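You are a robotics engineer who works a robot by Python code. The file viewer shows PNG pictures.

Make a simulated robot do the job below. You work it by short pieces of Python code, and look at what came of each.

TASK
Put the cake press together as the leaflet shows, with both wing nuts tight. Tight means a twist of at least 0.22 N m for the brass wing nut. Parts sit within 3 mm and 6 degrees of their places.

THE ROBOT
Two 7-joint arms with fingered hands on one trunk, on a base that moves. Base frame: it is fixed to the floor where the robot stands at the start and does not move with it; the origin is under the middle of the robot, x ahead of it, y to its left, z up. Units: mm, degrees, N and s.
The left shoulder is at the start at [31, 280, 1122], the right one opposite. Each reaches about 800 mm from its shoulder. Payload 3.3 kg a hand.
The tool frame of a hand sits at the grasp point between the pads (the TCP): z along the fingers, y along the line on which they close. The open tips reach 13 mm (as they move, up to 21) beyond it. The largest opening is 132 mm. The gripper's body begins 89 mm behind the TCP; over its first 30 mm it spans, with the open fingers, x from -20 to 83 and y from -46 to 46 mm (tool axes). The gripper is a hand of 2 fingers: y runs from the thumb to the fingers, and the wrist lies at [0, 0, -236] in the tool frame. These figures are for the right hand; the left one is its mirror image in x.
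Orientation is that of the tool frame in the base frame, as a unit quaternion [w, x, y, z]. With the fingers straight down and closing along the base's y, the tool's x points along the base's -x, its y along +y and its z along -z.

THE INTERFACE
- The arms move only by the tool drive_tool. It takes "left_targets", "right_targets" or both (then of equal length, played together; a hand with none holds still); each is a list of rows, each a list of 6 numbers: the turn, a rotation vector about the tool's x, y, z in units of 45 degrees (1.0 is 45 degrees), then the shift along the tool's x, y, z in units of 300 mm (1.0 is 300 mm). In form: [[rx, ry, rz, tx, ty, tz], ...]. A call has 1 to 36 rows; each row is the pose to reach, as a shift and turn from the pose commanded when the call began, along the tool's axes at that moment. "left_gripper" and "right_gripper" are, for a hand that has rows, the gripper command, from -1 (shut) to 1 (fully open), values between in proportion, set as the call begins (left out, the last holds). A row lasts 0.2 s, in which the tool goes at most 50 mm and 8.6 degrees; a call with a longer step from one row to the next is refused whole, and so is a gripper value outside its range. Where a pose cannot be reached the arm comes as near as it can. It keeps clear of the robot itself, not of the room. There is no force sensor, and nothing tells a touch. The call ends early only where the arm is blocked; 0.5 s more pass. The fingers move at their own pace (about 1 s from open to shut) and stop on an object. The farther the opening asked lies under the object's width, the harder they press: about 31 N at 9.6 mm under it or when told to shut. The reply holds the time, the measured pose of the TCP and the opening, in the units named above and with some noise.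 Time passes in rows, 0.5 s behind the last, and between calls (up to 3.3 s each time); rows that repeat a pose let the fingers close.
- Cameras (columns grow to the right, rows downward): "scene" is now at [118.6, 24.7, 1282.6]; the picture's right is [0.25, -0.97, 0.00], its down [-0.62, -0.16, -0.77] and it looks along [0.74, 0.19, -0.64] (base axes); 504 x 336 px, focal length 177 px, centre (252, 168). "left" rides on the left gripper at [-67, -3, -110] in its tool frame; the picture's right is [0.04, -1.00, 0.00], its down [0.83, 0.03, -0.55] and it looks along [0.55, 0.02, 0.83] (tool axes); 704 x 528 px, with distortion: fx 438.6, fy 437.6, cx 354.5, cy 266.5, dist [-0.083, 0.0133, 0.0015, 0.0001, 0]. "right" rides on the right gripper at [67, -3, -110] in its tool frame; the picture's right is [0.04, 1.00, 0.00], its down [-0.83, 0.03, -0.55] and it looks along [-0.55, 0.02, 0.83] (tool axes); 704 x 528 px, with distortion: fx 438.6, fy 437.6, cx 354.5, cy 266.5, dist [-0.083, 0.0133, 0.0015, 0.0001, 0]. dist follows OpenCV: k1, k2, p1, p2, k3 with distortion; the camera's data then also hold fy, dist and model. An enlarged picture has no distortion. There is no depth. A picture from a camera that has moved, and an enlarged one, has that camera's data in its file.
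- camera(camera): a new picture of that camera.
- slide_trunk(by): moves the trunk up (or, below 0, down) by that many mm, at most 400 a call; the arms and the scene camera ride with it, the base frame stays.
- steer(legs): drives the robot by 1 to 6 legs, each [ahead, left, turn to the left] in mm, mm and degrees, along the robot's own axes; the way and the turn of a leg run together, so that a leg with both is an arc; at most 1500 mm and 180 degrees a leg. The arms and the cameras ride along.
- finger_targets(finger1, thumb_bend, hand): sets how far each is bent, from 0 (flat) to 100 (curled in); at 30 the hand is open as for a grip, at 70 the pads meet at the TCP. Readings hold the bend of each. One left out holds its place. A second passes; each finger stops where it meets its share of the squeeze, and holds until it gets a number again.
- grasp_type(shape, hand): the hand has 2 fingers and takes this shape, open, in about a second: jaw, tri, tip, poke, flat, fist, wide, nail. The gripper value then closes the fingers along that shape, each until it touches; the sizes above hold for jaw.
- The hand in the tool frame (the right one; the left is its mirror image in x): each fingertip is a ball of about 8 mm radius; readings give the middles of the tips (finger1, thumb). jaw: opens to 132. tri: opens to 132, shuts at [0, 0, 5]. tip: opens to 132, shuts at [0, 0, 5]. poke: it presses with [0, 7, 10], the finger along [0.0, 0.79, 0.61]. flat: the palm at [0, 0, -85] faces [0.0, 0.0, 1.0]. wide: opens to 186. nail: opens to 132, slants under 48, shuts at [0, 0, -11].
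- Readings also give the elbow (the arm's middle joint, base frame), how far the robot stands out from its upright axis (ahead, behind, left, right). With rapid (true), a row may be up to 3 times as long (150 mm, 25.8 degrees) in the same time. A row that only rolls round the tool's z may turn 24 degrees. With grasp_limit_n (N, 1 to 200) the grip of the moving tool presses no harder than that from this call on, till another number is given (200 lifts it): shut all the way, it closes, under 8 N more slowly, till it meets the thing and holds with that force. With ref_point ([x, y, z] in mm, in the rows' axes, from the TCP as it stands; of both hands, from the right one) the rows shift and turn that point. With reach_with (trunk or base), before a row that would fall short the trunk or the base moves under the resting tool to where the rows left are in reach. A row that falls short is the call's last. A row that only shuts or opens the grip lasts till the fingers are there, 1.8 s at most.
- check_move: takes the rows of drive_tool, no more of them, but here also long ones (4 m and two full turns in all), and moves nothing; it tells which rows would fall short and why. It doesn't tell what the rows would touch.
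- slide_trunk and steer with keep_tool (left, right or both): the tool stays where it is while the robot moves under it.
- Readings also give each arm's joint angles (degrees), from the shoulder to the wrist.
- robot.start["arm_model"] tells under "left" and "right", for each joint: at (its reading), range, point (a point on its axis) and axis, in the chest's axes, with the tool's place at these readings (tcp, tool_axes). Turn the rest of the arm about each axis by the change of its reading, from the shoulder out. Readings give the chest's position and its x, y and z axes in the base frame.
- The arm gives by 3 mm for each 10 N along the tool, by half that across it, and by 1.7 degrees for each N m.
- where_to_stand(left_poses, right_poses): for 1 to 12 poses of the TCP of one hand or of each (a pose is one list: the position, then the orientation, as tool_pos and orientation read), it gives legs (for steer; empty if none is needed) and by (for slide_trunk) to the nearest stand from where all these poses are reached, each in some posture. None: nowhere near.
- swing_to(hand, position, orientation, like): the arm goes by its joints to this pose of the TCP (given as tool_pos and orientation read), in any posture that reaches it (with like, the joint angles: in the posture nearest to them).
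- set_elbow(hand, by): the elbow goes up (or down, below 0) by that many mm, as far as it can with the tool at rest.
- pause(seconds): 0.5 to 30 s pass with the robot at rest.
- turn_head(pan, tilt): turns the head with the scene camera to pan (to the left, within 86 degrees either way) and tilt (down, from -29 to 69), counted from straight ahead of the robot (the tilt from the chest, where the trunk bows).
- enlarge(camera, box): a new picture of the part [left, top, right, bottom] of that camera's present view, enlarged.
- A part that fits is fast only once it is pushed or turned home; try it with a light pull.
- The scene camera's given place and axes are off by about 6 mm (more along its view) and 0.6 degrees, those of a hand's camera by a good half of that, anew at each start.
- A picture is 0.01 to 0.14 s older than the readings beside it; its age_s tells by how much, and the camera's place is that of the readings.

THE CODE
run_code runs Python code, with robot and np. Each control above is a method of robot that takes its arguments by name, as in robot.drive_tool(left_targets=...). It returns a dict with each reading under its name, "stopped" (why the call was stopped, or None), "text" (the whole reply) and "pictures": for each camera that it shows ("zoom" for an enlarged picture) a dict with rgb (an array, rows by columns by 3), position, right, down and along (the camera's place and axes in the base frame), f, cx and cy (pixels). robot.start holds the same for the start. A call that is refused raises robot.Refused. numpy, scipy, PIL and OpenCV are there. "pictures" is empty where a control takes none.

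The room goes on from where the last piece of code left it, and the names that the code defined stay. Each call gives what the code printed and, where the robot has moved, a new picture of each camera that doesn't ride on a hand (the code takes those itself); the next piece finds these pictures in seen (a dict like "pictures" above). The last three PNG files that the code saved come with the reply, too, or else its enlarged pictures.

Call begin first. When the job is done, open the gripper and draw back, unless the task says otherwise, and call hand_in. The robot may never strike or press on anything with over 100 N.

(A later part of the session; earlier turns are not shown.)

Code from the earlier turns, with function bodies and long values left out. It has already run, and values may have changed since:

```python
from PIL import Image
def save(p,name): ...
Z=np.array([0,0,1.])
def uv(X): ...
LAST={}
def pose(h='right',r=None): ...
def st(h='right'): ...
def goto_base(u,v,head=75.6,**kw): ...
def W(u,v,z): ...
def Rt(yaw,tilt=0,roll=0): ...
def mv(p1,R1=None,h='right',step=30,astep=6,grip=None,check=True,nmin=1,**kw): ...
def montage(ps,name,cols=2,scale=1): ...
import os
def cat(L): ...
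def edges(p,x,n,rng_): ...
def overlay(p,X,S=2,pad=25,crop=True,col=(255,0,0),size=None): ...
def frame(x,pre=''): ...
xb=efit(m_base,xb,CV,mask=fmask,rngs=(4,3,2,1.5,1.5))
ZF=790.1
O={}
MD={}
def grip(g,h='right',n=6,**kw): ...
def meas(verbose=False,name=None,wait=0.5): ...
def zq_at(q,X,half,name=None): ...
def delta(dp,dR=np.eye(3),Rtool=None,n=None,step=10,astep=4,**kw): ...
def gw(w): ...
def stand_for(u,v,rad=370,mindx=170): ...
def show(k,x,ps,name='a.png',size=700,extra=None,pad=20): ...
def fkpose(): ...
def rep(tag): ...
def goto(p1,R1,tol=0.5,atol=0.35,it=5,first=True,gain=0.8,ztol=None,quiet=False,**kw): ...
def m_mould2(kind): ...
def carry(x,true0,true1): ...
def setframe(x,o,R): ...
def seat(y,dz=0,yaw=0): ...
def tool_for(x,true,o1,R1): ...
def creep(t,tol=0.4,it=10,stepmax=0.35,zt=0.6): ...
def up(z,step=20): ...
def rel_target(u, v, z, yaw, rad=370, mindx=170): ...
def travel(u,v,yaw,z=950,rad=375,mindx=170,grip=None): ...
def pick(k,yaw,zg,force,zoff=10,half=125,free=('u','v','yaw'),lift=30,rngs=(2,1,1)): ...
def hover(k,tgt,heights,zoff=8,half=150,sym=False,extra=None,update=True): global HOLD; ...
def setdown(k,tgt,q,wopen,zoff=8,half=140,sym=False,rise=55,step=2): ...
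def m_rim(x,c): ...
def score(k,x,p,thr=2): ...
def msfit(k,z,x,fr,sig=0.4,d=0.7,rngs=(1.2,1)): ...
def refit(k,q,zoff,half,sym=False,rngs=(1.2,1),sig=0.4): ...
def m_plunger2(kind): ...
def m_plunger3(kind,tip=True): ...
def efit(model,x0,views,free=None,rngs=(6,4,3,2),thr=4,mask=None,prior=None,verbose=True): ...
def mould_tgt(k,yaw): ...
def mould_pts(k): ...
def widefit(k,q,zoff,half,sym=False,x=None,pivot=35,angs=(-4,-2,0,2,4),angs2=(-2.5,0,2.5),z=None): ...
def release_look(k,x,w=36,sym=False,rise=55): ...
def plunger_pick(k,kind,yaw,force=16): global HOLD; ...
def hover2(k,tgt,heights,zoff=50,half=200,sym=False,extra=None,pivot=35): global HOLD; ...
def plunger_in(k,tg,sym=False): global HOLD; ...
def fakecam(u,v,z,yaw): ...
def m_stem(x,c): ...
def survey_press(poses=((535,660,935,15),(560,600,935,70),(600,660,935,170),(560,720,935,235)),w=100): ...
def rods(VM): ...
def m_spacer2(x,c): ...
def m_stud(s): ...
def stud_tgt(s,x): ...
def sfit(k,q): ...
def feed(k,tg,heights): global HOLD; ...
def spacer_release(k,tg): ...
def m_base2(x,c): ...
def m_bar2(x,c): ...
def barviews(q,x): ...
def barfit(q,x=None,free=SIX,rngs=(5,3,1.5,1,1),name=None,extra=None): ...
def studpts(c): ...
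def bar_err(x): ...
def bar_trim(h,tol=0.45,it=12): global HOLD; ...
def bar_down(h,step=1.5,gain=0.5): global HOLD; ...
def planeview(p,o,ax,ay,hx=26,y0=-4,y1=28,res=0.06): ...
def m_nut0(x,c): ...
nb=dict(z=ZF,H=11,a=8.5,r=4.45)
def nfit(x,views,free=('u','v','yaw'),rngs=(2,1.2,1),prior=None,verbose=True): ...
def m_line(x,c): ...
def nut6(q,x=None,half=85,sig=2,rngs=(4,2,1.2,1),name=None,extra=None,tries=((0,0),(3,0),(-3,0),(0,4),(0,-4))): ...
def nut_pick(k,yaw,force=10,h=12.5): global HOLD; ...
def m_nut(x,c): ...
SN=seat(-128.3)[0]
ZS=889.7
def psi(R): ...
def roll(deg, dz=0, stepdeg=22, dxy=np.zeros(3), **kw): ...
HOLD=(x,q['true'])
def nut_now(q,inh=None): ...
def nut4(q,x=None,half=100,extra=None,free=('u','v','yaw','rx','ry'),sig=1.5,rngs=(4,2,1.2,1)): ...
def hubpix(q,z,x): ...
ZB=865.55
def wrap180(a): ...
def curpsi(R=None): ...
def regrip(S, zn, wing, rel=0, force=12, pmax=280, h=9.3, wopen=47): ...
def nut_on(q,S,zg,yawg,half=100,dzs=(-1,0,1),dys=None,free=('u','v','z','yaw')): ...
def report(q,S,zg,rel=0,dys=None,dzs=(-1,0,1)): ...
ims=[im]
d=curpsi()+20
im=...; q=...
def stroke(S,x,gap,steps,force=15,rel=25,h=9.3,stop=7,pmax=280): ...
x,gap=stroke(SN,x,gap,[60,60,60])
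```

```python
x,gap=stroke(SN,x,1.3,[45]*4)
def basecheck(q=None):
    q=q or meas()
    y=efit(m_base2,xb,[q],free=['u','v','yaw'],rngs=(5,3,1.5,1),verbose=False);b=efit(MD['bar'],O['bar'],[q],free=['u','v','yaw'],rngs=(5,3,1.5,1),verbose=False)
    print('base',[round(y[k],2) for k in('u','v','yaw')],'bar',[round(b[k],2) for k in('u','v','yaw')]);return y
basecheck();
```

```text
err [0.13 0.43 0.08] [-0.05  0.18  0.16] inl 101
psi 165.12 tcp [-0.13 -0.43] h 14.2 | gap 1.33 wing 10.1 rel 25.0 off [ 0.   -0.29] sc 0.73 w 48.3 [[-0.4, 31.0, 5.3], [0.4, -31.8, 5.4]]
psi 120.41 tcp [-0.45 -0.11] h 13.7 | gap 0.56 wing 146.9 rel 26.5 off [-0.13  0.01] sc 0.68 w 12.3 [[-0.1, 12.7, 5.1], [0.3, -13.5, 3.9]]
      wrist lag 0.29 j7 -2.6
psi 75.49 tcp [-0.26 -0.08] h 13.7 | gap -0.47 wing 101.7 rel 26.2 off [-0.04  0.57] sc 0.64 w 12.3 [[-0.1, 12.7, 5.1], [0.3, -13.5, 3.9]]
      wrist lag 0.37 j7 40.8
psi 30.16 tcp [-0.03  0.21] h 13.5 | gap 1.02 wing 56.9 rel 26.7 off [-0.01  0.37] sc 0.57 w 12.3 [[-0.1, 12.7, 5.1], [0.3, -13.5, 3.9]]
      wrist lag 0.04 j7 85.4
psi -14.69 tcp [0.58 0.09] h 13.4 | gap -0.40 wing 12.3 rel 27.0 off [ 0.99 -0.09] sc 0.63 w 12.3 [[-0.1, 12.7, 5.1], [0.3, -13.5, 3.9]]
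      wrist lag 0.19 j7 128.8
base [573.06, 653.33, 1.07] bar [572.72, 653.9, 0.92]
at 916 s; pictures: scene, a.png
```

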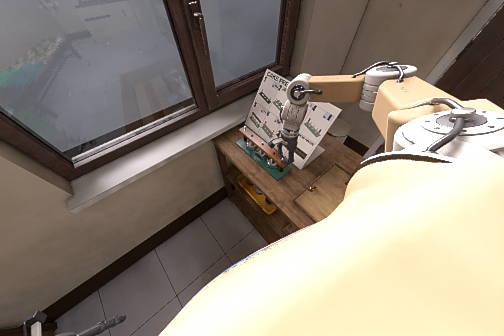

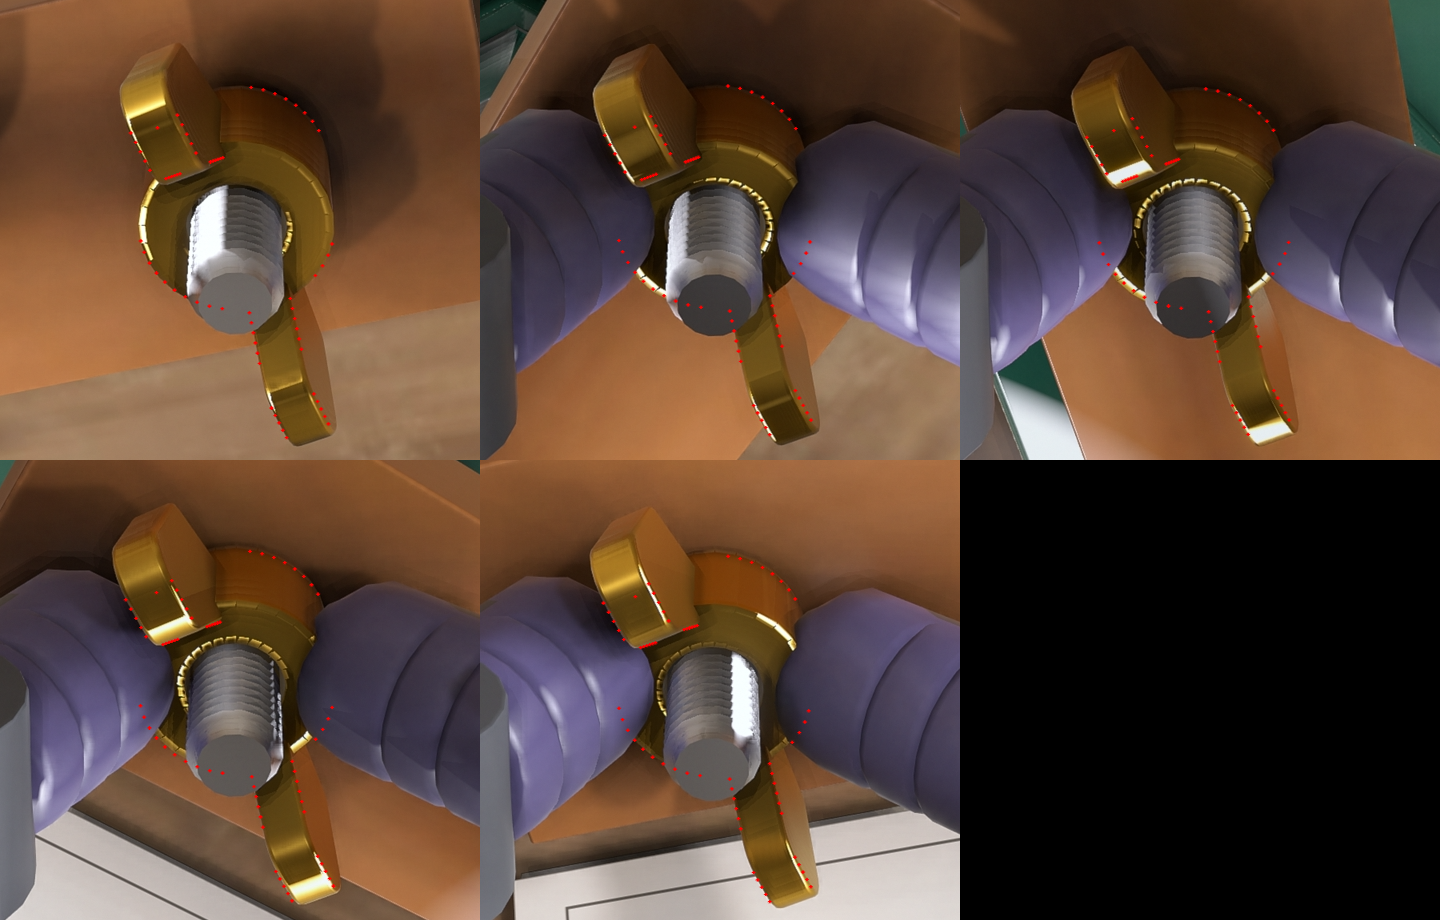

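```python
x,gap=stroke(SN,x,0.7,[20]*9,h=9.5,stop=6)
basecheck();
```

```text
err [0.12 0.11 0.34] [-0.08  0.03  0.14] inl 77
psi 167.15 tcp [-0.12 -0.11] h 14.2 | gap 0.55 wing 12.1 rel 25.0 off [-0.   -0.11] sc 0.73 w 47.2 [[0.2, 30.7, 4.9], [0.0, -31.7, 4.1]]
psi 147.42 tcp [-0.17 -0.87] h 14.2 | gap 0.74 wing 173.9 rel 26.5 off [-0.07 -0.23] sc 0.66 w 12.6 [[-0.2, 12.1, 4.9], [-0.3, -14.0, 4.4]]
      wrist lag 0.27 j7 -29.1
psi 127.24 tcp [-0.05 -0.63] h 13.9 | gap -0.52 wing 154.3 rel 27.0 off [-0.27  0.15] sc 0.59 w 12.6 [[-0.2, 12.1, 4.9], [-0.3, -14.0, 4.4]]
      wrist lag 0.09 j7 -9.7
psi 107.39 tcp [-0.54 -0.7 ] h 13.8 | gap -0.33 wing 134.2 rel 26.8 off [-0.38  0.03] sc 0.73 w 12.6 [[-0.2, 12.1, 4.9], [-0.3, -14.0, 4.4]]
      wrist lag 0.24 j7 9.8
psi 87.29 tcp [-0.33 -0.36] h 13.8 | gap -0.33 wing 114.3 rel 27.0 off [-0.23  0.01] sc 0.69 w 12.5 [[0.4, 13.0, 4.9], [-0.3, -14.0, 4.4]]
      wrist lag 0.14 j7 29.1
psi 67.31 tcp [-0.14 -0.03] h 13.9 | gap -0.10 wing 94.4 rel 27.1 off [-0.05  0.04] sc 0.57 w 12.6 [[0.4, 13.0, 4.9], [-0.3, -14.0, 4.4]]
      wrist lag 0.16 j7 48.7
psi 47.36 tcp [-0.23 -0.11] h 13.8 | gap 0.53 wing 75.5 rel 28.2 off [0.   0.19] sc 0.51 w 12.6 [[0.4, 13.0, 4.9], [-0.3, -14.0, 4.4]]
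      wrist lag 0.21 j7 68.8
psi 27.19 tcp [-0.18 -0.09] h 13.9 | gap 0.62 wing 55.5 rel 28.3 off [0.  0.1] sc 0.63 w 12.6 [[0.4, 13.0, 4.9], [-0.3, -14.0, 4.4]]
      wrist lag 0.04 j7 88.5
psi 7.14 tcp [0.22 0.12] h 13.9 | gap -1.19 wing 35.8 rel 28.6 off [0.93 0.26] sc 0.69 w 12.6 [[0.4, 13.0, 4.9], [-0.3, -14.0, 4.4]]
      wrist lag -0.01 j7 107.9
psi -12.42 tcp [ 0.17 -0.04] h 13.7 | gap -1.17 wing 17.9 rel 30.4 off [ 0.96 -0.1 ] sc 0.66 w 12.6 [[0.4, 13.0, 4.9], [-0.3, -14.0, 4.4]]
      wrist lag 0.43 j7 127.7
base [573.3, 653.21, 0.92] bar [572.66, 653.79, 0.93]
at 942 s; pictures: scene, a.png
```

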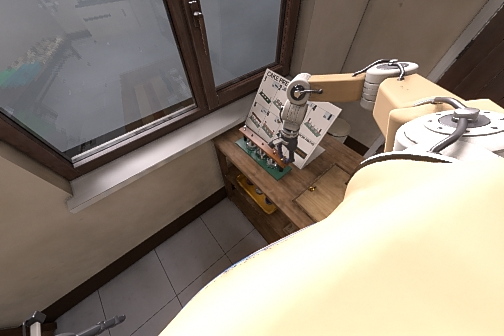

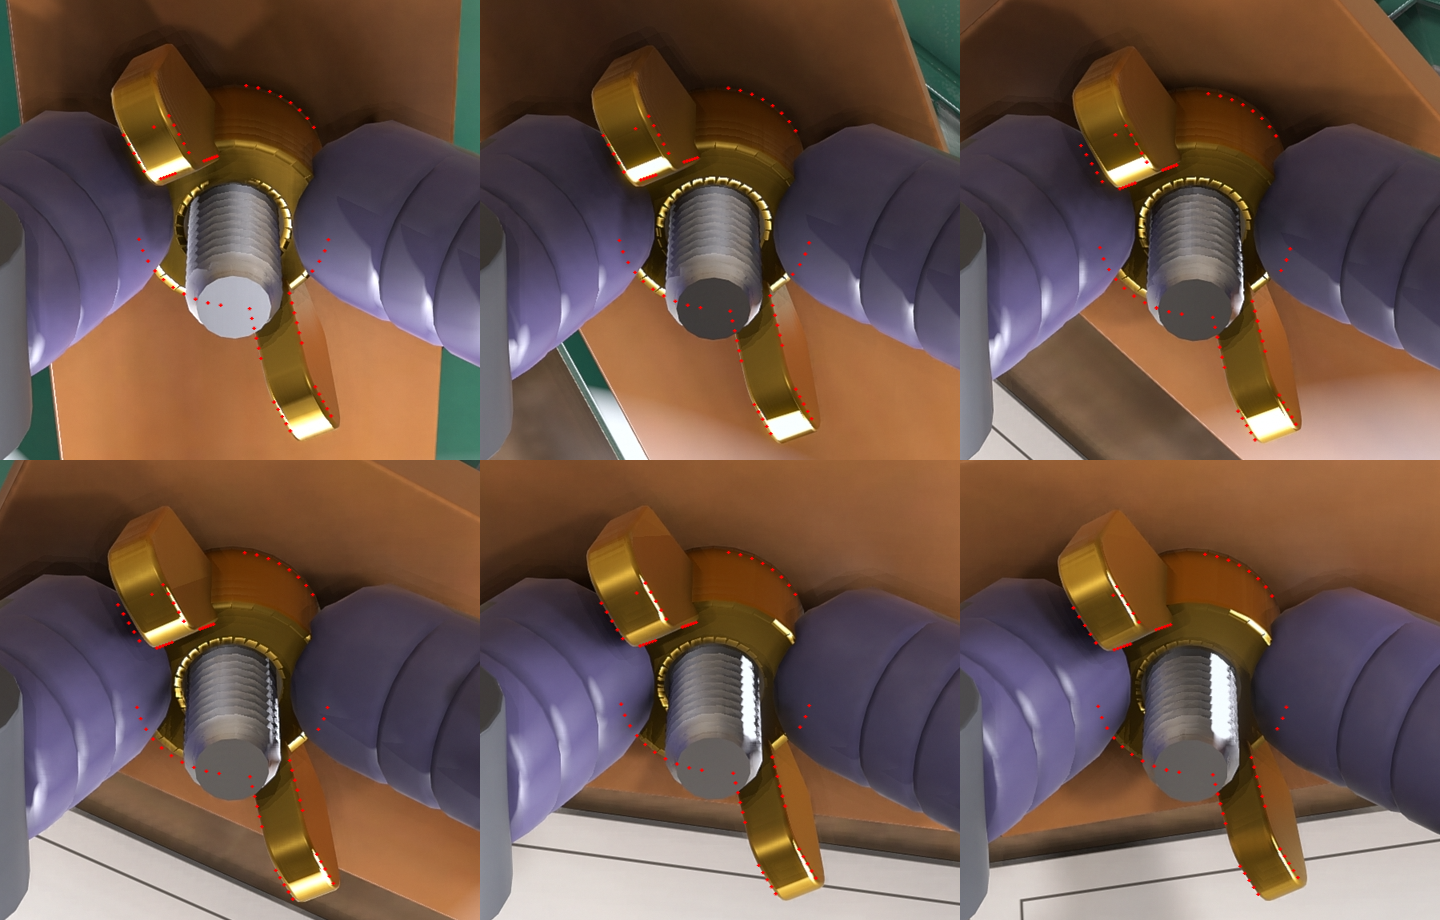

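```python
def tighten_steps(S,x,cmd,n,d,ims):
    for i in range(n):
        roll(d,stepdeg=max(2,d/3));cmd-=d
        q=meas();x,im=report(q,S,ZB+0.0,rel=x['rel']+2,dzs=(-0.5,0.3),dys=np.arange(-10,15,2.));ims.append(im)
        b=efit(MD['bar'],O['bar'],[q],free=['u','v','yaw'],rngs=(5,3,1.5,1),verbose=False)
        print('      wrist lag %.2f'%(x['psi']-cmd),'bar yaw %.2f'%b['yaw'])
        if x['psi']-cmd>1.0 or abs(b['yaw']-O['bar']['yaw'])>1.5: print('STOP');break
    montage([i[40:500,120:600] for i in ims[-6:]],'a.png',cols=3);return x,cmd
x,im=regrip(SN,ZB,x['yaw'],rel=25,force=15,h=9.5);ims=[im];cmd=x['psi']
x,cmd=tighten_steps(SN,x,cmd,6,8,ims)
```

```text
err [ 0.48  0.24 -0.19] [-0.02 -0.27 -0.11] inl 68
psi 173.06 tcp [-0.48 -0.24] h 14.7 | gap 0.15 wing 17.8 rel 24.7 off [ 0.   -0.22] sc 0.66 w 47.6 [[-0.3, 31.7, 4.9], [0.4, -32.1, 4.7]]
psi 164.89 tcp [-0.3   0.19] h 14.3 | gap 0.33 wing 14.5 rel 29.6 off [-0.02 -0.33] sc 0.62 w 11.3 [[0.1, 13.7, 4.1], [-0.1, -13.3, 4.4]]
      wrist lag -0.17 bar yaw 0.93
psi 156.93 tcp [-0.21  0.36] h 14.3 | gap 0.08 wing 7.6 rel 30.6 off [-0.  -0.2] sc 0.65 w 11.3 [[0.1, 13.7, 4.1], [-0.1, -13.3, 4.4]]
      wrist lag -0.13 bar yaw 0.86
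psi 149.14 tcp [0.09 0.45] h 14.0 | gap -0.07 wing 0.8 rel 31.7 off [-0.09 -0.15] sc 0.66 w 11.4 [[0.1, 13.7, 4.1], [-0.1, -13.3, 4.4]]
      wrist lag 0.08 bar yaw 0.86
psi 141.02 tcp [0.19 0.52] h 14.0 | gap -0.29 wing 174.0 rel 33.0 off [-0.17 -0.03] sc 0.66 w 11.4 [[-0.3, 13.9, 4.5], [-0.1, -13.3, 4.4]]
      wrist lag -0.04 bar yaw 0.81
psi 133.37 tcp [0.2  0.34] h 13.9 | gap -0.96 wing 167.6 rel 34.2 off [-0.87  0.22] sc 0.62 w 11.4 [[-0.3, 13.9, 4.5], [-0.1, -13.3, 4.4]]
      wrist lag 0.31 bar yaw 0.81
psi 125.31 tcp [-0.32  0.86] h 13.9 | gap -3.29 wing 161.7 rel 36.4 off [-1.5   1.34] sc 0.59 w 11.3 [[-0.3, 13.9, 4.5], [-0.1, -13.3, 4.4]]
      wrist lag 0.25 bar yaw 0.87
at 962 s; pictures: scene, a.png
```

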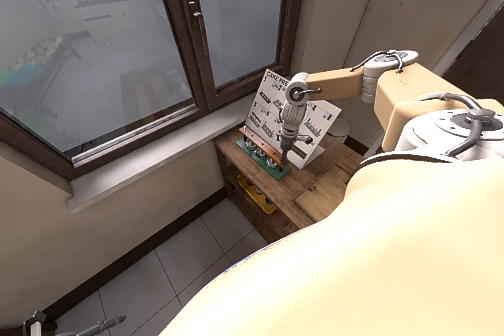

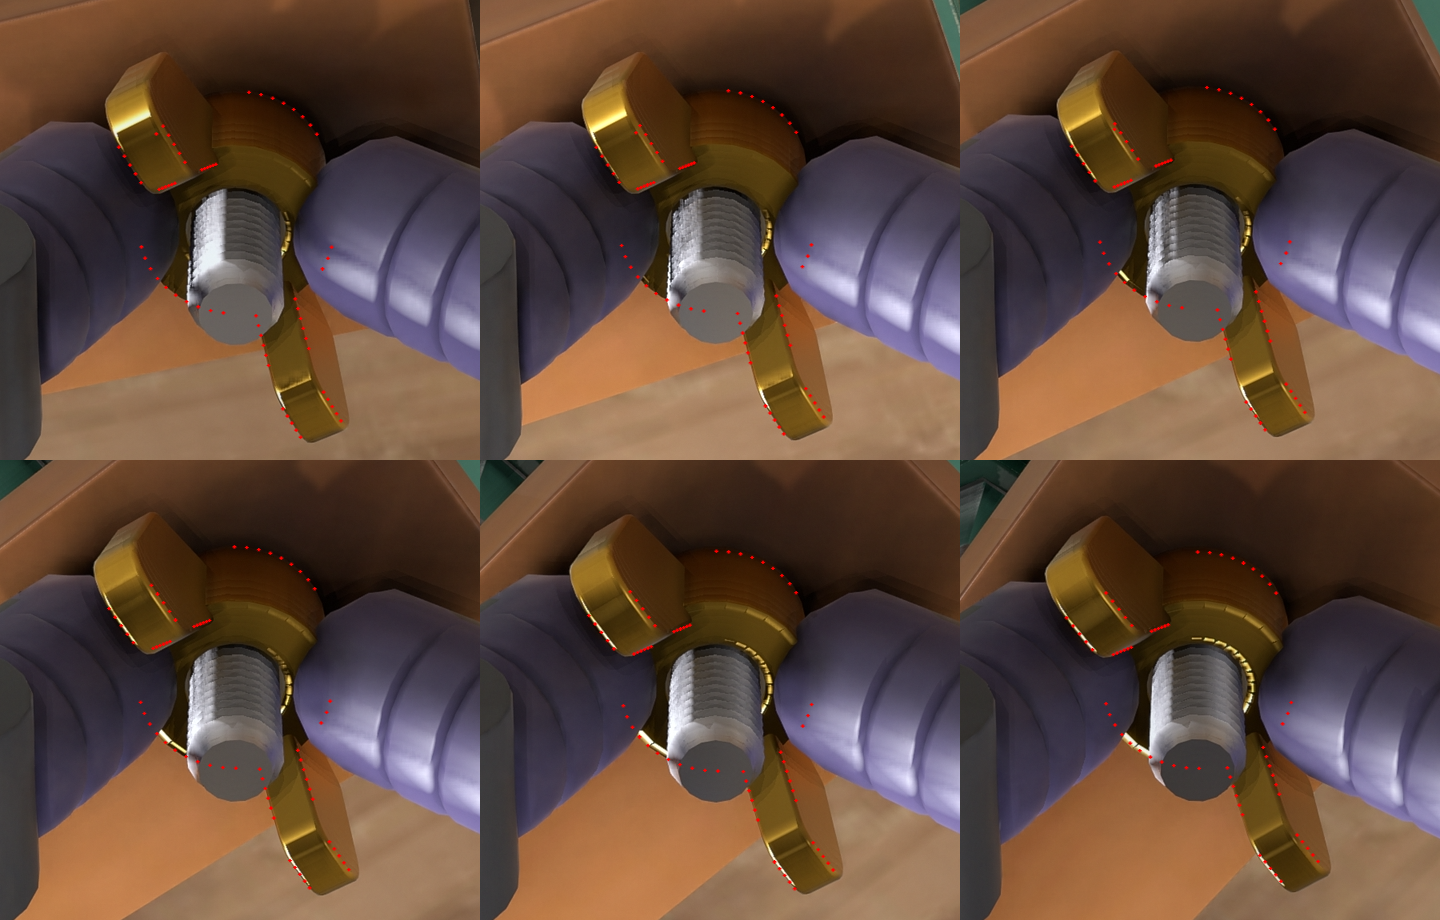

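```python
ims=[];x,cmd=tighten_steps(SN,x,cmd,5,7,ims)
```

```text
psi 118.08 tcp [-1.34  2.56] h 14.1 | gap -0.41 wing 161.4 rel 43.3 off [-0.52 -0.01] sc 0.53 w 11.2 [[0.6, 13.4, 5.0], [-0.1, -13.3, 4.4]]
      wrist lag 0.02 bar yaw 0.80
psi 111.40 tcp [-0.67  2.62] h 14.4 | gap -0.08 wing 161.4 rel 50.0 off [-0.25 -0.01] sc 0.47 w 11.1 [[0.6, 13.4, 5.0], [-0.7, -12.5, 4.6]]
      wrist lag 0.35 bar yaw 0.83
psi 104.18 tcp [0.03 1.13] h 14.1 | gap -0.59 wing 161.2 rel 57.0 off [-0.27  0.02] sc 0.56 w 11.1 [[0.6, 13.4, 5.0], [-0.7, -12.5, 4.6]]
      wrist lag 0.12 bar yaw 0.84
psi 97.12 tcp [-0.09  0.49] h 14.1 | gap -1.38 wing 158.6 rel 61.5 off [-0.22  0.36] sc 0.50 w 11.0 [[0.6, 13.4, 5.0], [0.1, -13.3, 4.0]]
      wrist lag 0.06 bar yaw 0.80
psi 90.37 tcp [-0.16  0.48] h 14.0 | gap -0.92 wing 152.4 rel 62.1 off [-0.12  0.28] sc 0.47 w 11.0 [[0.6, 12.6, 4.4], [0.1, -13.3, 4.0]]
      wrist lag 0.31 bar yaw 0.74
at 969 s; pictures: scene, a.png
```

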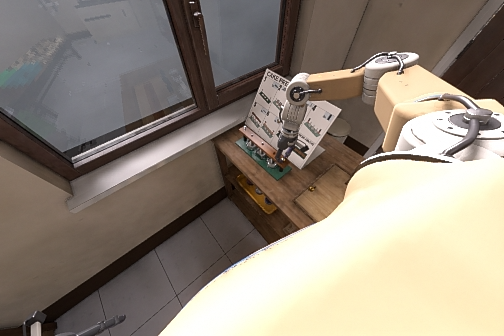

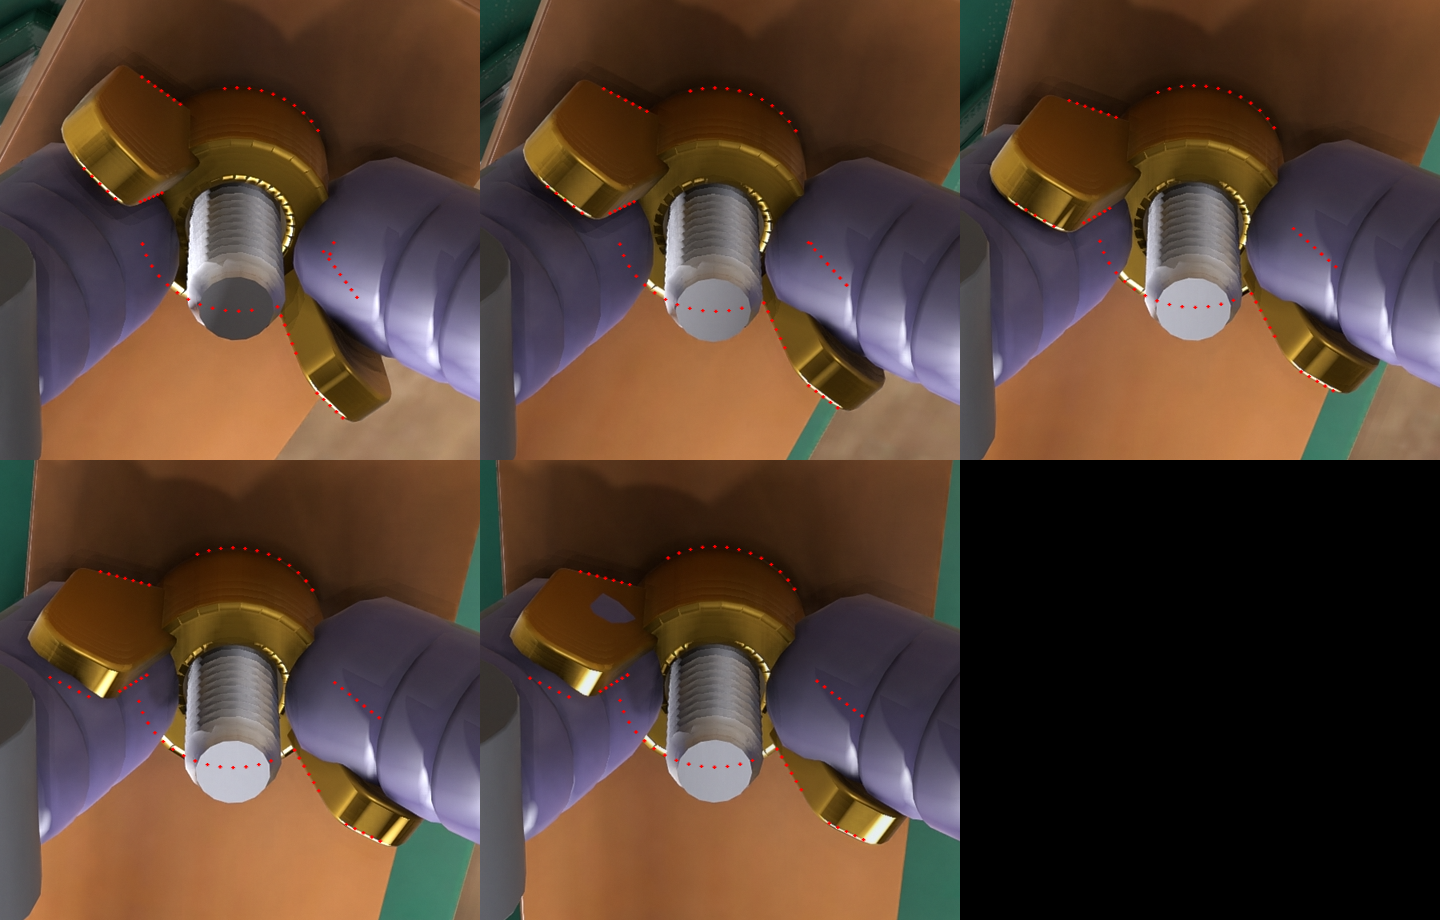

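```python
def tighten_steps(S,x,cmd,n,d,ims,lim=1.0,log=None):
    for i in range(n):
        roll(d,stepdeg=max(2,d/3));cmd-=d
        q=meas();t,R=q['true'];ps=curpsi(R)
        x,im=nut_on(q,S,ZB-0.1,ps+x['rel'],dzs=(0,),dys=np.arange(-10,15,2.),free=('u','v','yaw'));x['psi']=ps;x['rel']=x['yaw']-ps;ims.append(im)
        b=efit(MD['bar'],O['bar'],[q],free=['u','v','yaw'],rngs=(5,3,1.5,1),verbose=False)
        print('psi %.1f wing %.1f rel %.1f'%(ps,x['yaw'],x['rel']),'lag vis %.2f fk %.2f read %.2f'%(ps-cmd,curpsi(fkpose()[1])-cmd,curpsi()-cmd),'bar %.2f'%b['yaw'],'tcp',uv(t-S)[:2],'h %.1f'%(t[2]-ZB),'w',LAST['right_width'],'sc %.2f'%x['score'])
        if log is not None: log.append((x['yaw'],ps-cmd))
        if ps-cmd>lim or abs(b['yaw']-O['bar']['yaw'])>1.5: print('STOP');break
    montage([i[40:500,120:600] for i in ims[-6:]],'a.png',cols=3);return x,cmd
print(grip(-1,grasp_limit_n=28,n=4))
ims=[];LOG1=[];x,cmd=tighten_steps(SN,x,cmd,8,4.3,ims,log=LOG1)
```

```text
(11.2, [[0.6, 12.6, 4.4], [0.3, -11.7, 4.1]], [68.0, 67.0])
psi 86.1 wing 147.8 rel 61.7 lag vis 0.38 fk 0.43 read 0.50 bar 0.88 tcp [0.06 0.49] h 13.7 w 11.1 sc 0.49
psi 82.0 wing 143.7 rel 61.7 lag vis 0.55 fk 0.56 read 0.51 bar 0.77 tcp [0.52 0.3 ] h 13.7 w 11.0 sc 0.46
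psi 77.5 wing 139.7 rel 62.2 lag vis 0.30 fk 0.40 read 0.33 bar 0.74 tcp [0.29 0.32] h 13.7 w 11.0 sc 0.44
psi 73.2 wing 135.1 rel 61.9 lag vis 0.30 fk 0.43 read 0.36 bar 0.78 tcp [0.32 0.29] h 13.4 w 11.0 sc 0.46
psi 69.0 wing 133.1 rel 64.1 lag vis 0.46 fk 0.48 read 0.46 bar 0.71 tcp [0.24 0.3 ] h 13.6 w 11.0 sc 0.40
psi 64.8 wing 129.6 rel 64.7 lag vis 0.59 fk 0.69 read 0.56 bar 0.74 tcp [0.2  0.21] h 13.4 w 11.0 sc 0.43
psi 60.4 wing 122.8 rel 62.5 lag vis 0.43 fk 0.44 read 0.49 bar 0.76 tcp [0.41 0.27] h 13.5 w 11.0 sc 0.41
psi 56.4 wing 118.1 rel 61.8 lag vis 0.72 fk 0.71 read 0.83 bar 0.76 tcp [0.25 0.12] h 13.3 w 11.0 sc 0.39
at 982 s; pictures: scene, a.png
```

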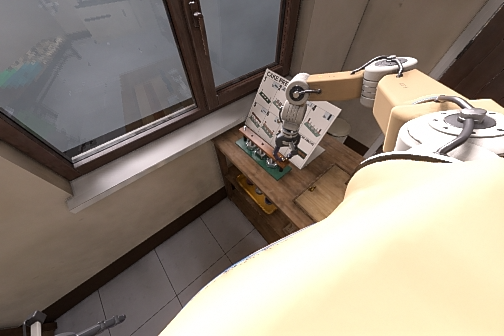

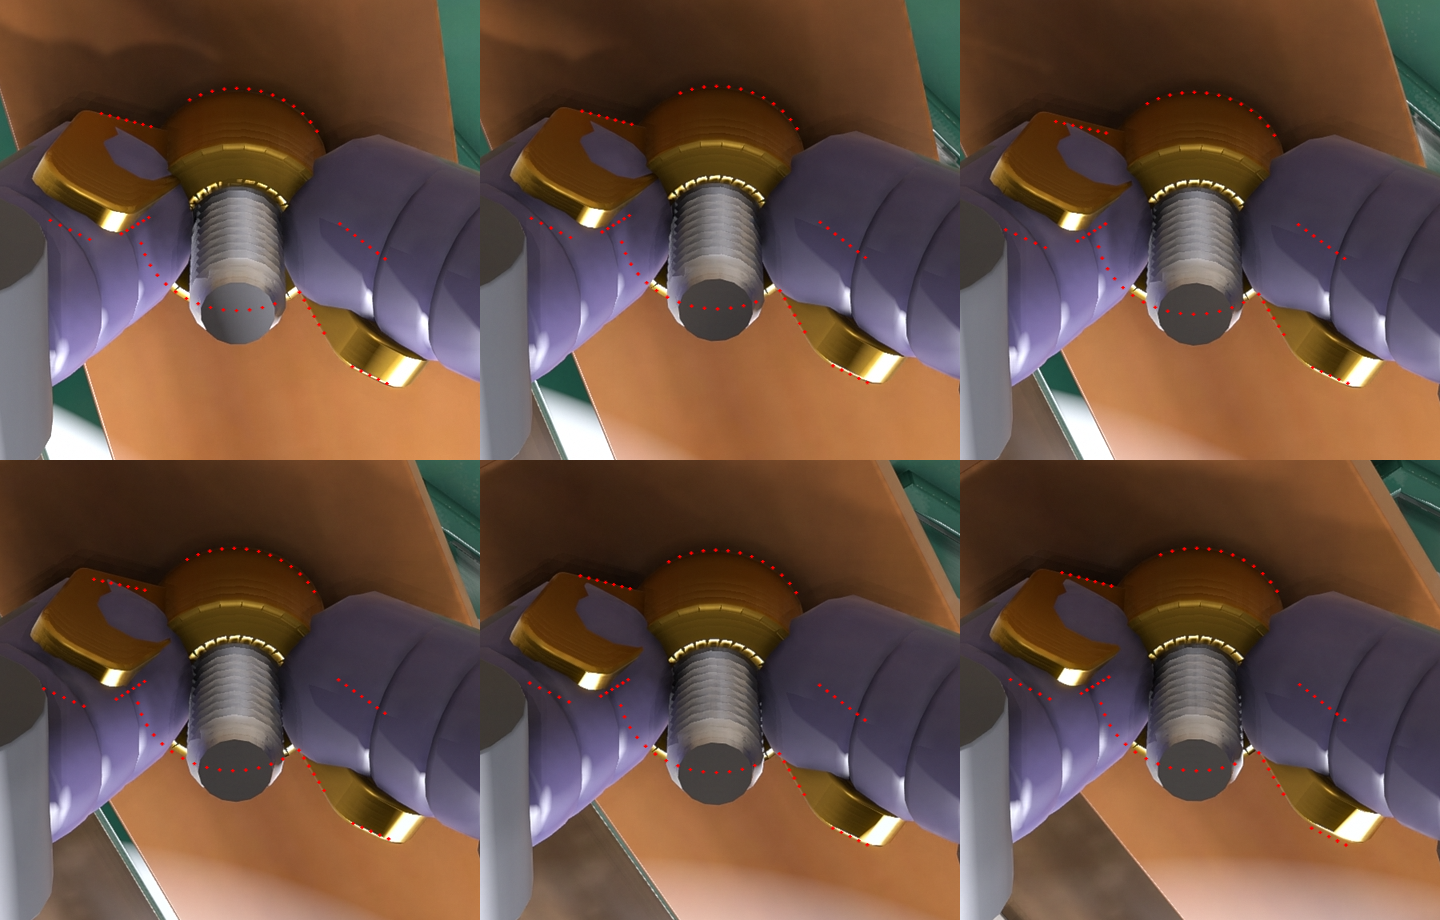

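```python
def unload(S,x,cmd,n=8,d=4.3):
    grip(gw(48),n=5);q=meas();print('lag on release %.2f'%(curpsi(q['true'][1])-cmd));L=[]
    for i in range(n):
        roll(d,stepdeg=2);cmd-=d;q=meas();L.append(curpsi(q['true'][1])-cmd)
    print('free lag',np.round(L,2),'mean %.2f'%np.mean(L))
    x,im=report(q,S,ZB,rel=x['yaw']-curpsi(q['true'][1]),dys=np.arange(-14,15,2.));Image.fromarray(im).save('a.png');return x,np.mean(L)
x,base1=unload(SN,x,cmd)
L=np.array(LOG1);pf=np.polyfit(L[:,0],L[:,1],1);print('fit',pf*100,'end torque %.2f'%((np.polyval(pf,L[-1,0])-base1)/1.7),'mean torque %.2f'%((L[:,1].mean()-base1)/1.7))
basecheck();
```

```text
lag on release 0.14
free lag [-0.1  -0.14 -0.   -0.12 -0.14 -0.11 -0.16 -0.1 ] mean -0.11
psi 21.16 tcp [-1.12  0.69] h 13.5 | gap 0.16 wing 120.0 rel 98.9 off [-0.38 -0.01] sc 0.80 w 47.7 [[0.4, 32.6, 5.5], [-0.5, -32.8, 5.2]]
fit [ -0.8  153.38] end torque 0.41 mean torque 0.34
base [573.06, 653.23, 0.97] bar [573.11, 653.74, 0.77]
at 997 s; pictures: scene, a.png
```

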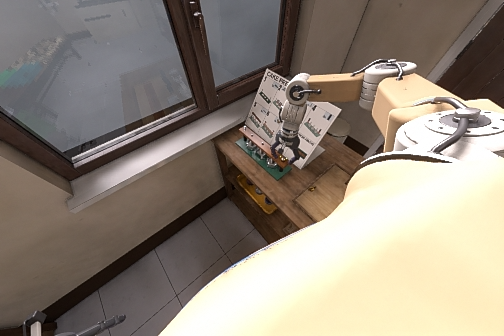

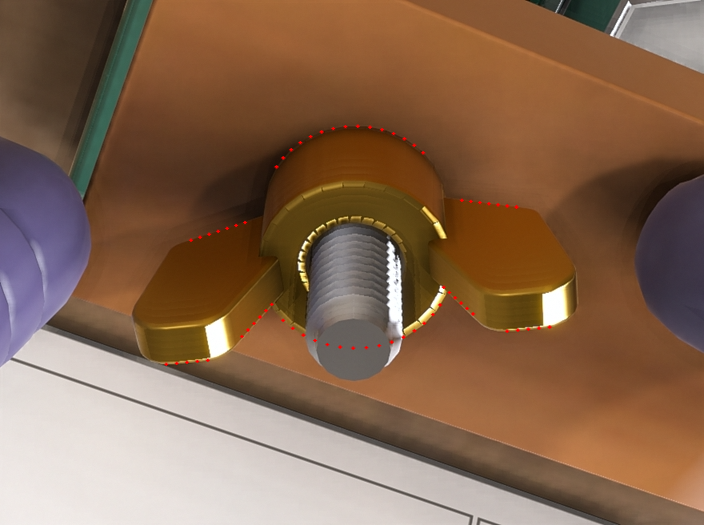

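```python
x,im=regrip(SN,ZB,x['yaw'],rel=48,force=22,h=9.3,pmax=200);ims=[im];cmd=x['psi'];print('start',cmd,x['yaw'])
LOG1b=[];x['rel']+=4
x,cmd=tighten_steps(SN,x,cmd,3,5,ims,lim=1.3,log=LOG1b)
for i in range(8):
    left=wrap180(x['yaw']-91)
    if left<1.5: break
    x,cmd=tighten_steps(SN,x,cmd,1,min(4.3,left),ims,lim=1.3,log=LOG1b)
    if LOG1b[-1][1]>1.3: break
```

```text
err [-0.24 -0.15  0.06] [ 0.01 -0.36  0.17] inl 177
psi 71.85 tcp [0.24 0.15] h 14.2 | gap -1.72 wing 120.0 rel 48.1 off [0.1  0.63] sc 0.66 w 46.7 [[0.4, 32.6, 5.5], [-0.7, -32.3, 4.7]]
start 71.84820346275916 119.95846592493264
psi 66.9 wing 120.1 rel 53.2 lag vis 0.02 fk 0.06 read 0.12 bar 0.80 tcp [ 0.98 -0.51] h 13.7 w 11.5 sc 0.49
psi 62.1 wing 119.9 rel 57.8 lag vis 0.29 fk 0.33 read 0.20 bar 0.78 tcp [ 0.99 -0.25] h 13.6 w 11.9 sc 0.42
psi 57.4 wing 119.6 rel 62.2 lag vis 0.58 fk 0.55 read 0.47 bar 0.80 tcp [ 1.13 -0.21] h 13.8 w 11.7 sc 0.38
psi 53.6 wing 117.6 rel 64.1 lag vis 1.01 fk 1.02 read 1.11 bar 0.74 tcp [ 1.26 -0.34] h 13.7 w 11.7 sc 0.45
psi 49.0 wing 115.6 rel 66.6 lag vis 0.71 fk 0.73 read 0.81 bar 0.83 tcp [ 1.15 -0.52] h 13.7 w 11.7 sc 0.34
psi 44.9 wing 109.1 rel 64.2 lag vis 0.92 fk 0.94 read 1.05 bar 0.86 tcp [ 1.37 -0.63] h 14.0 w 11.6 sc 0.44
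psi 40.6 wing 105.0 rel 64.4 lag vis 0.99 fk 1.09 read 0.99 bar 0.82 tcp [ 1.  -0.5] h 14.1 w 11.3 sc 0.45
psi 36.3 wing 100.8 rel 64.5 lag vis 0.94 fk 0.93 read 0.95 bar 0.81 tcp [ 0.99 -0.45] h 13.9 w 11.1 sc 0.42
psi 32.2 wing 96.9 rel 64.7 lag vis 1.14 fk 1.14 read 1.18 bar 0.76 tcp [ 0.97 -0.6 ] h 13.9 w 11.1 sc 0.43
psi 27.9 wing 92.6 rel 64.7 lag vis 1.11 fk 1.22 read 1.21 bar 0.73 tcp [ 0.91 -0.7 ] h 14.1 w 11.1 sc 0.40
psi 26.2 wing 91.1 rel 64.9 lag vis 1.04 fk 1.01 read 1.06 bar 0.73 tcp [ 0.86 -0.67] h 14.2 w 11.1 sc 0.42
at 1018 s; pictures: scene, a.png
```

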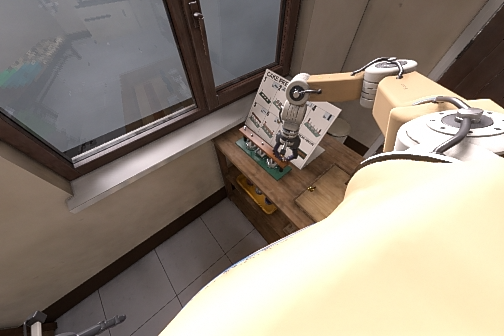

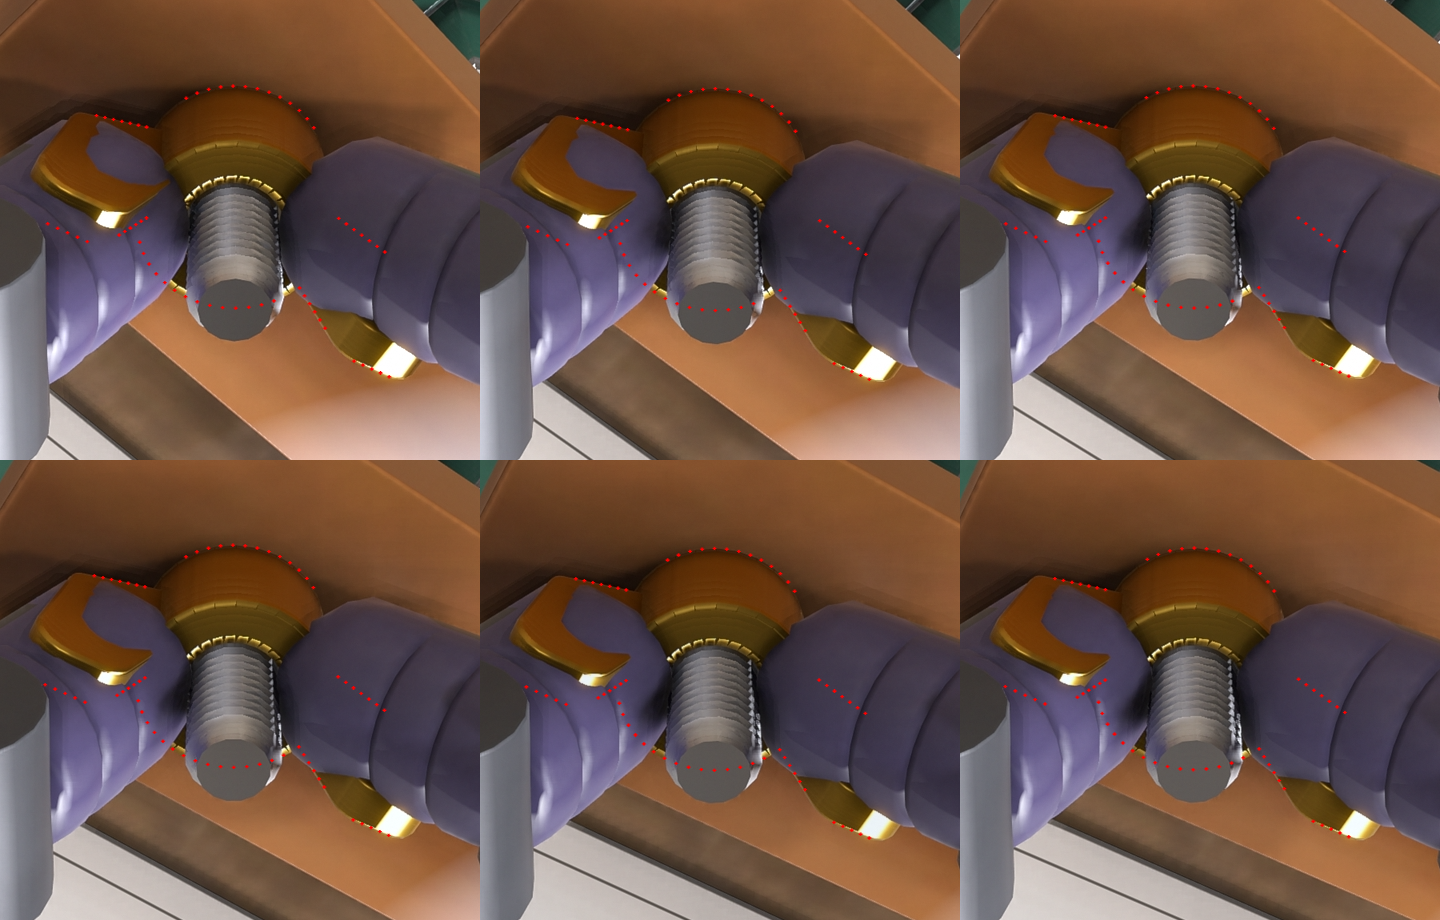

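```python
x,base1b=unload(SN,x,cmd,n=5);NUT1=x
L=np.array(LOG1b[3:]);pf=np.polyfit(L[:,0],L[:,1],1);print('end torque %.2f'%((np.polyval(pf,L[-1,0])-base1b)/1.7))
basecheck();os.replace('a.png','b.png')
delta(15*Z,step=8);up(950)
o=O['n2'];yaw=o['yaw']+90
travel(o['u'],o['v'],yaw)
q=goto(W(o['u'],o['v'],840),Rt(yaw),tol=0.7,step=15,quiet=True)
x,im=nut_on(q,W(o['u'],o['v'],0),ZF,o['yaw'],dys=np.arange(-10,11,1.),dzs=(0,),free=('u','v','yaw'),half=85)
za=zq_at(q,frame(x)[0]+10*Z,85);x=nfit(dict(x,nobore=0),[za]);print(score('n2',x,za));O['n2']=x
Image.fromarray(overlay(za,m_nut(x,za['position'])[0],crop=False,S=1)).save('a.png')
```

```text
lag on release 0.22
free lag [ 0.04 -0.02  0.43  0.26  0.08] mean 0.16
psi 3.74 tcp [ 0.19 -0.94] h 14.9 | gap -0.65 wing 91.7 rel 87.9 off [0.06 0.07] sc 0.65 w 48.0 [[-0.2, 32.6, 4.9], [-0.3, -33.2, 4.6]]
end torque 0.55
base [572.98, 653.53, 1.12] bar [573.22, 654.0, 0.71]
base [131.94  41.83] 75.2
right p [682.  213.  949.9] uv [607.6  375.91 949.9 ] z-axis [ 0.  0. -1.] w 48.0 q [82.9, 69.2, -93.1, 96.4, -80.1, -3.9, 51.4] base [138.2, 7.7, 75.2]
 err [-0.56 -0.38  0.56] [-0.12 -0.01  0.01] inl 40
{'u': 604.62, 'v': 370.54, 'yaw': -21.98} n 77 med 0.18
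0.7754236895353487
at 1039 s; pictures: scene, b.png, a.png
```

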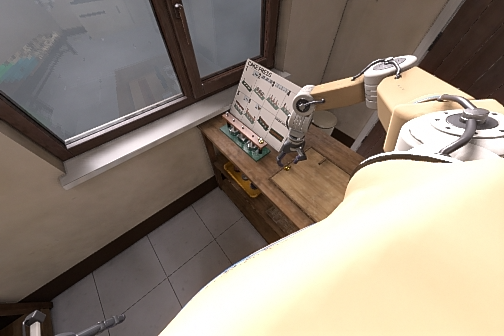

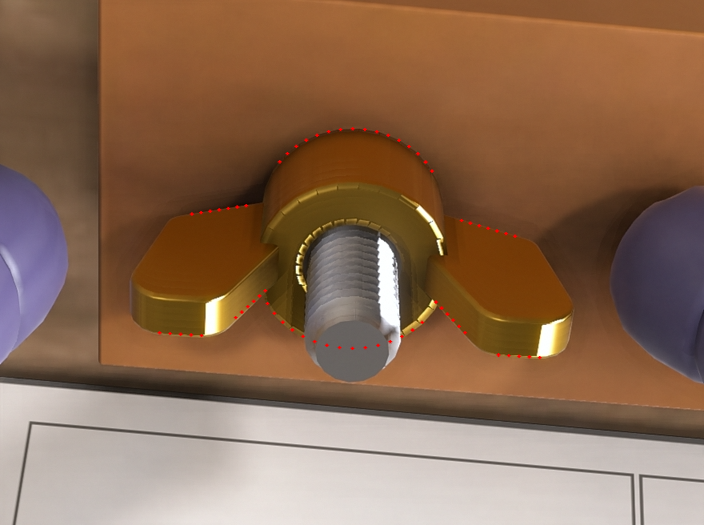

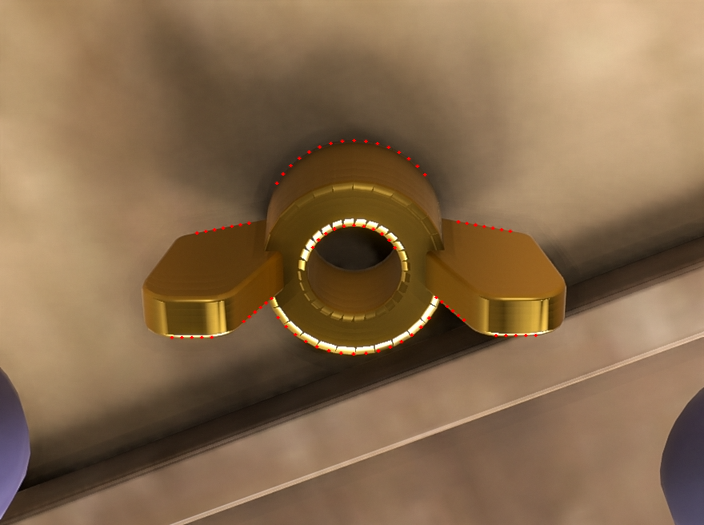

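```python
print(grip(gw(44.5)))
nut_pick('n2',O['n2']['yaw']+90,force=10,h=14.7)
print('in hand',(frame(HOLD[0])[0]-HOLD[1][0])@HOLD[1][1])
```

```text
(42.5, [[-0.3, 30.0, 4.2], [-0.2, -30.3, 5.0]], [57.0, 57.0])
 err [ 0.25  0.11 -0.08] [-0.05  0.04 -0.18] inl 13
 creep 0 [ 0.15  0.07 -0.02]
nut [0.82, 0.77, 0.74, 0.73, 0.72] [604.7  371.32 787.85] yaw -21.8 axis lean deg [1.14 1.24] 44.9
(33.6, [[0.2, 24.2, 4.7], [-0.1, -23.4, 3.4]], [61.0, 60.0])
nut [0.76, 0.76, 0.76, 0.73, 0.62] [604.89 371.79 787.31] yaw -22.2 axis lean deg [1.37 2.88] 33.6
nut [0.79, 0.79, 0.79, 0.79, 0.79] [605.09 371.88 806.41] yaw -21.8 axis lean deg [1.17 2.41] 33.6
in hand [-2.21  0.33 23.51]
at 1048 s; pictures: scene, a.png
```

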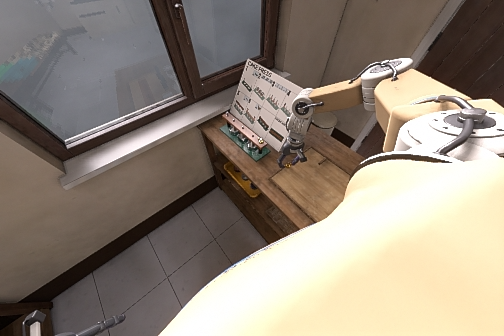

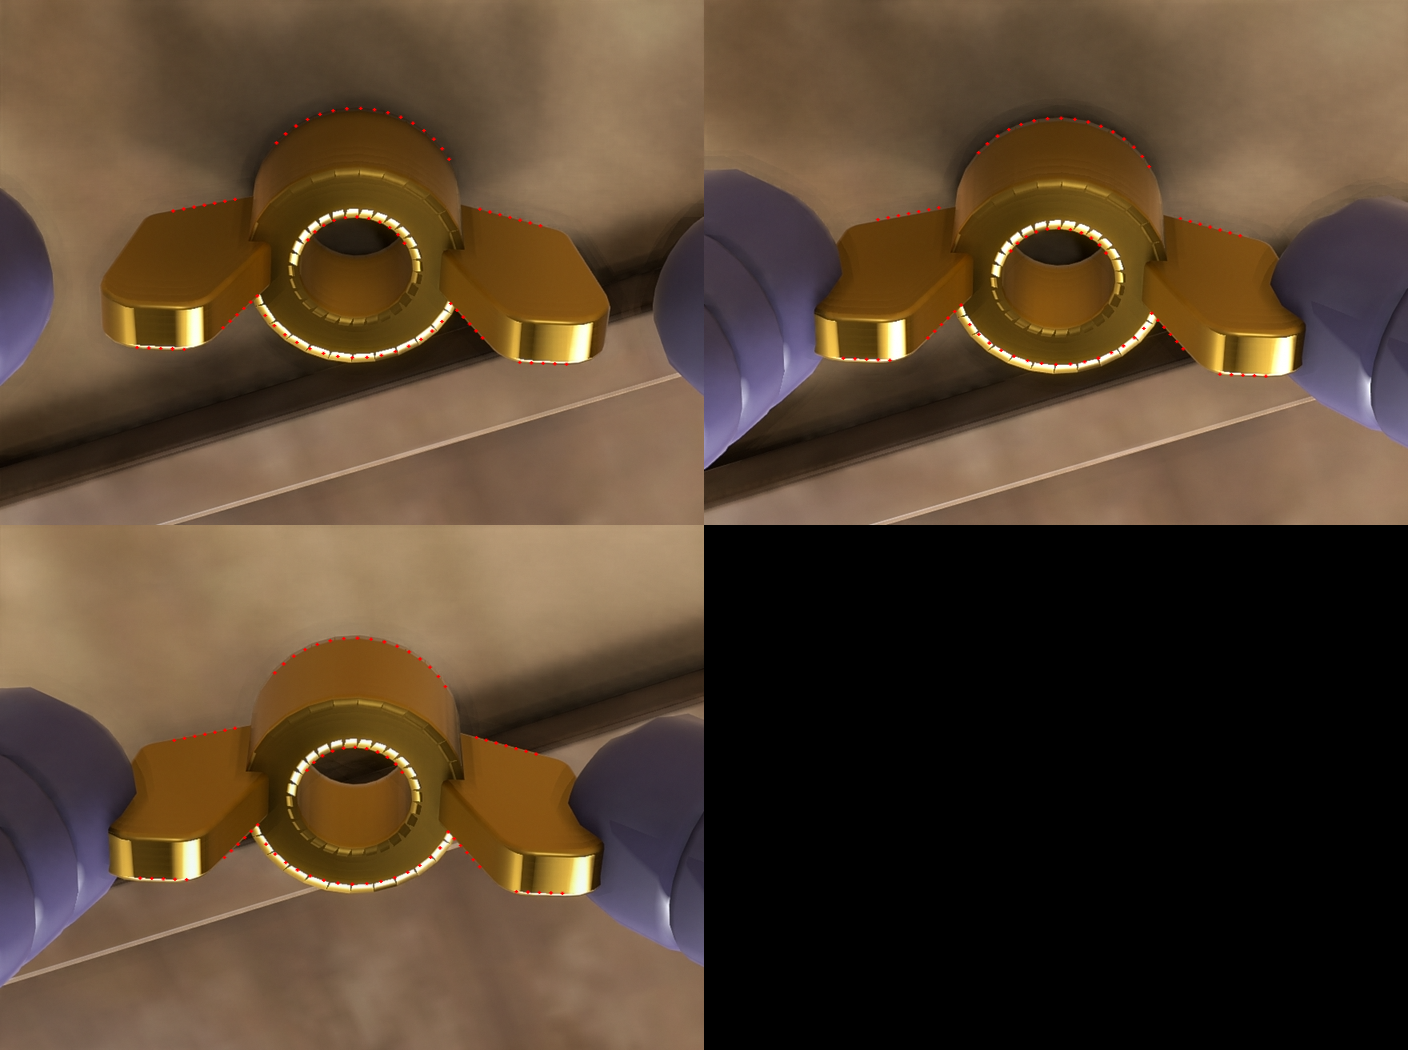

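```python
INH=np.array([-0.2,0.3,19.6]);xb.update(u=573.08,v=653.65,yaw=1.06)
SF=seat(128.3)[0]
up(950);mv(W(571,370,950),Rt(170));goto_base(135,782-345);st()
mv(np.r_[SF[:2],950],Rt(265));q=goto(np.r_[SF[:2],ZS+19.6+22],Rt(265),tol=0.6,quiet=True,step=8)
x,im,z=nut4(q,extra=m_stud(1)(xb,q['position'])[0][-14:]);t,R=q['true'];print('in hand',(frame(x)[0]-t)@R,'lean',np.degrees(uv(frame(x)[1][:,2])[:2]),LAST['right_joint angles'],LAST['right_width'])
Image.fromarray(im).save('a.png');save(q,'b.png');basecheck(q);
```

```text
base [127.97 438.09] 76.5
right p [739.7 614.4 948.9] uv [563.67 779.05 948.9 ] z-axis [-0. -0. -1.] w 32.7 q [83.7, 66.4, -94.8, 103.3, -80.1, -5.0, -43.5] base [232.9, 392.5, 76.5]
 err [-0.1   0.54 -0.11] [ 0.18  0.15 -0.15] inl 201
in hand [-0.71  0.74 19.6 ] lean [ 0.37 -0.22] [82.9, 65.7, -97.9, 99.9, -76.2, -5.6, -140.6] 32.7
base [573.25, 653.69, 1.11] bar [573.27, 653.92, 0.83]
at 1067 s; pictures: scene, a.png, b.png
```

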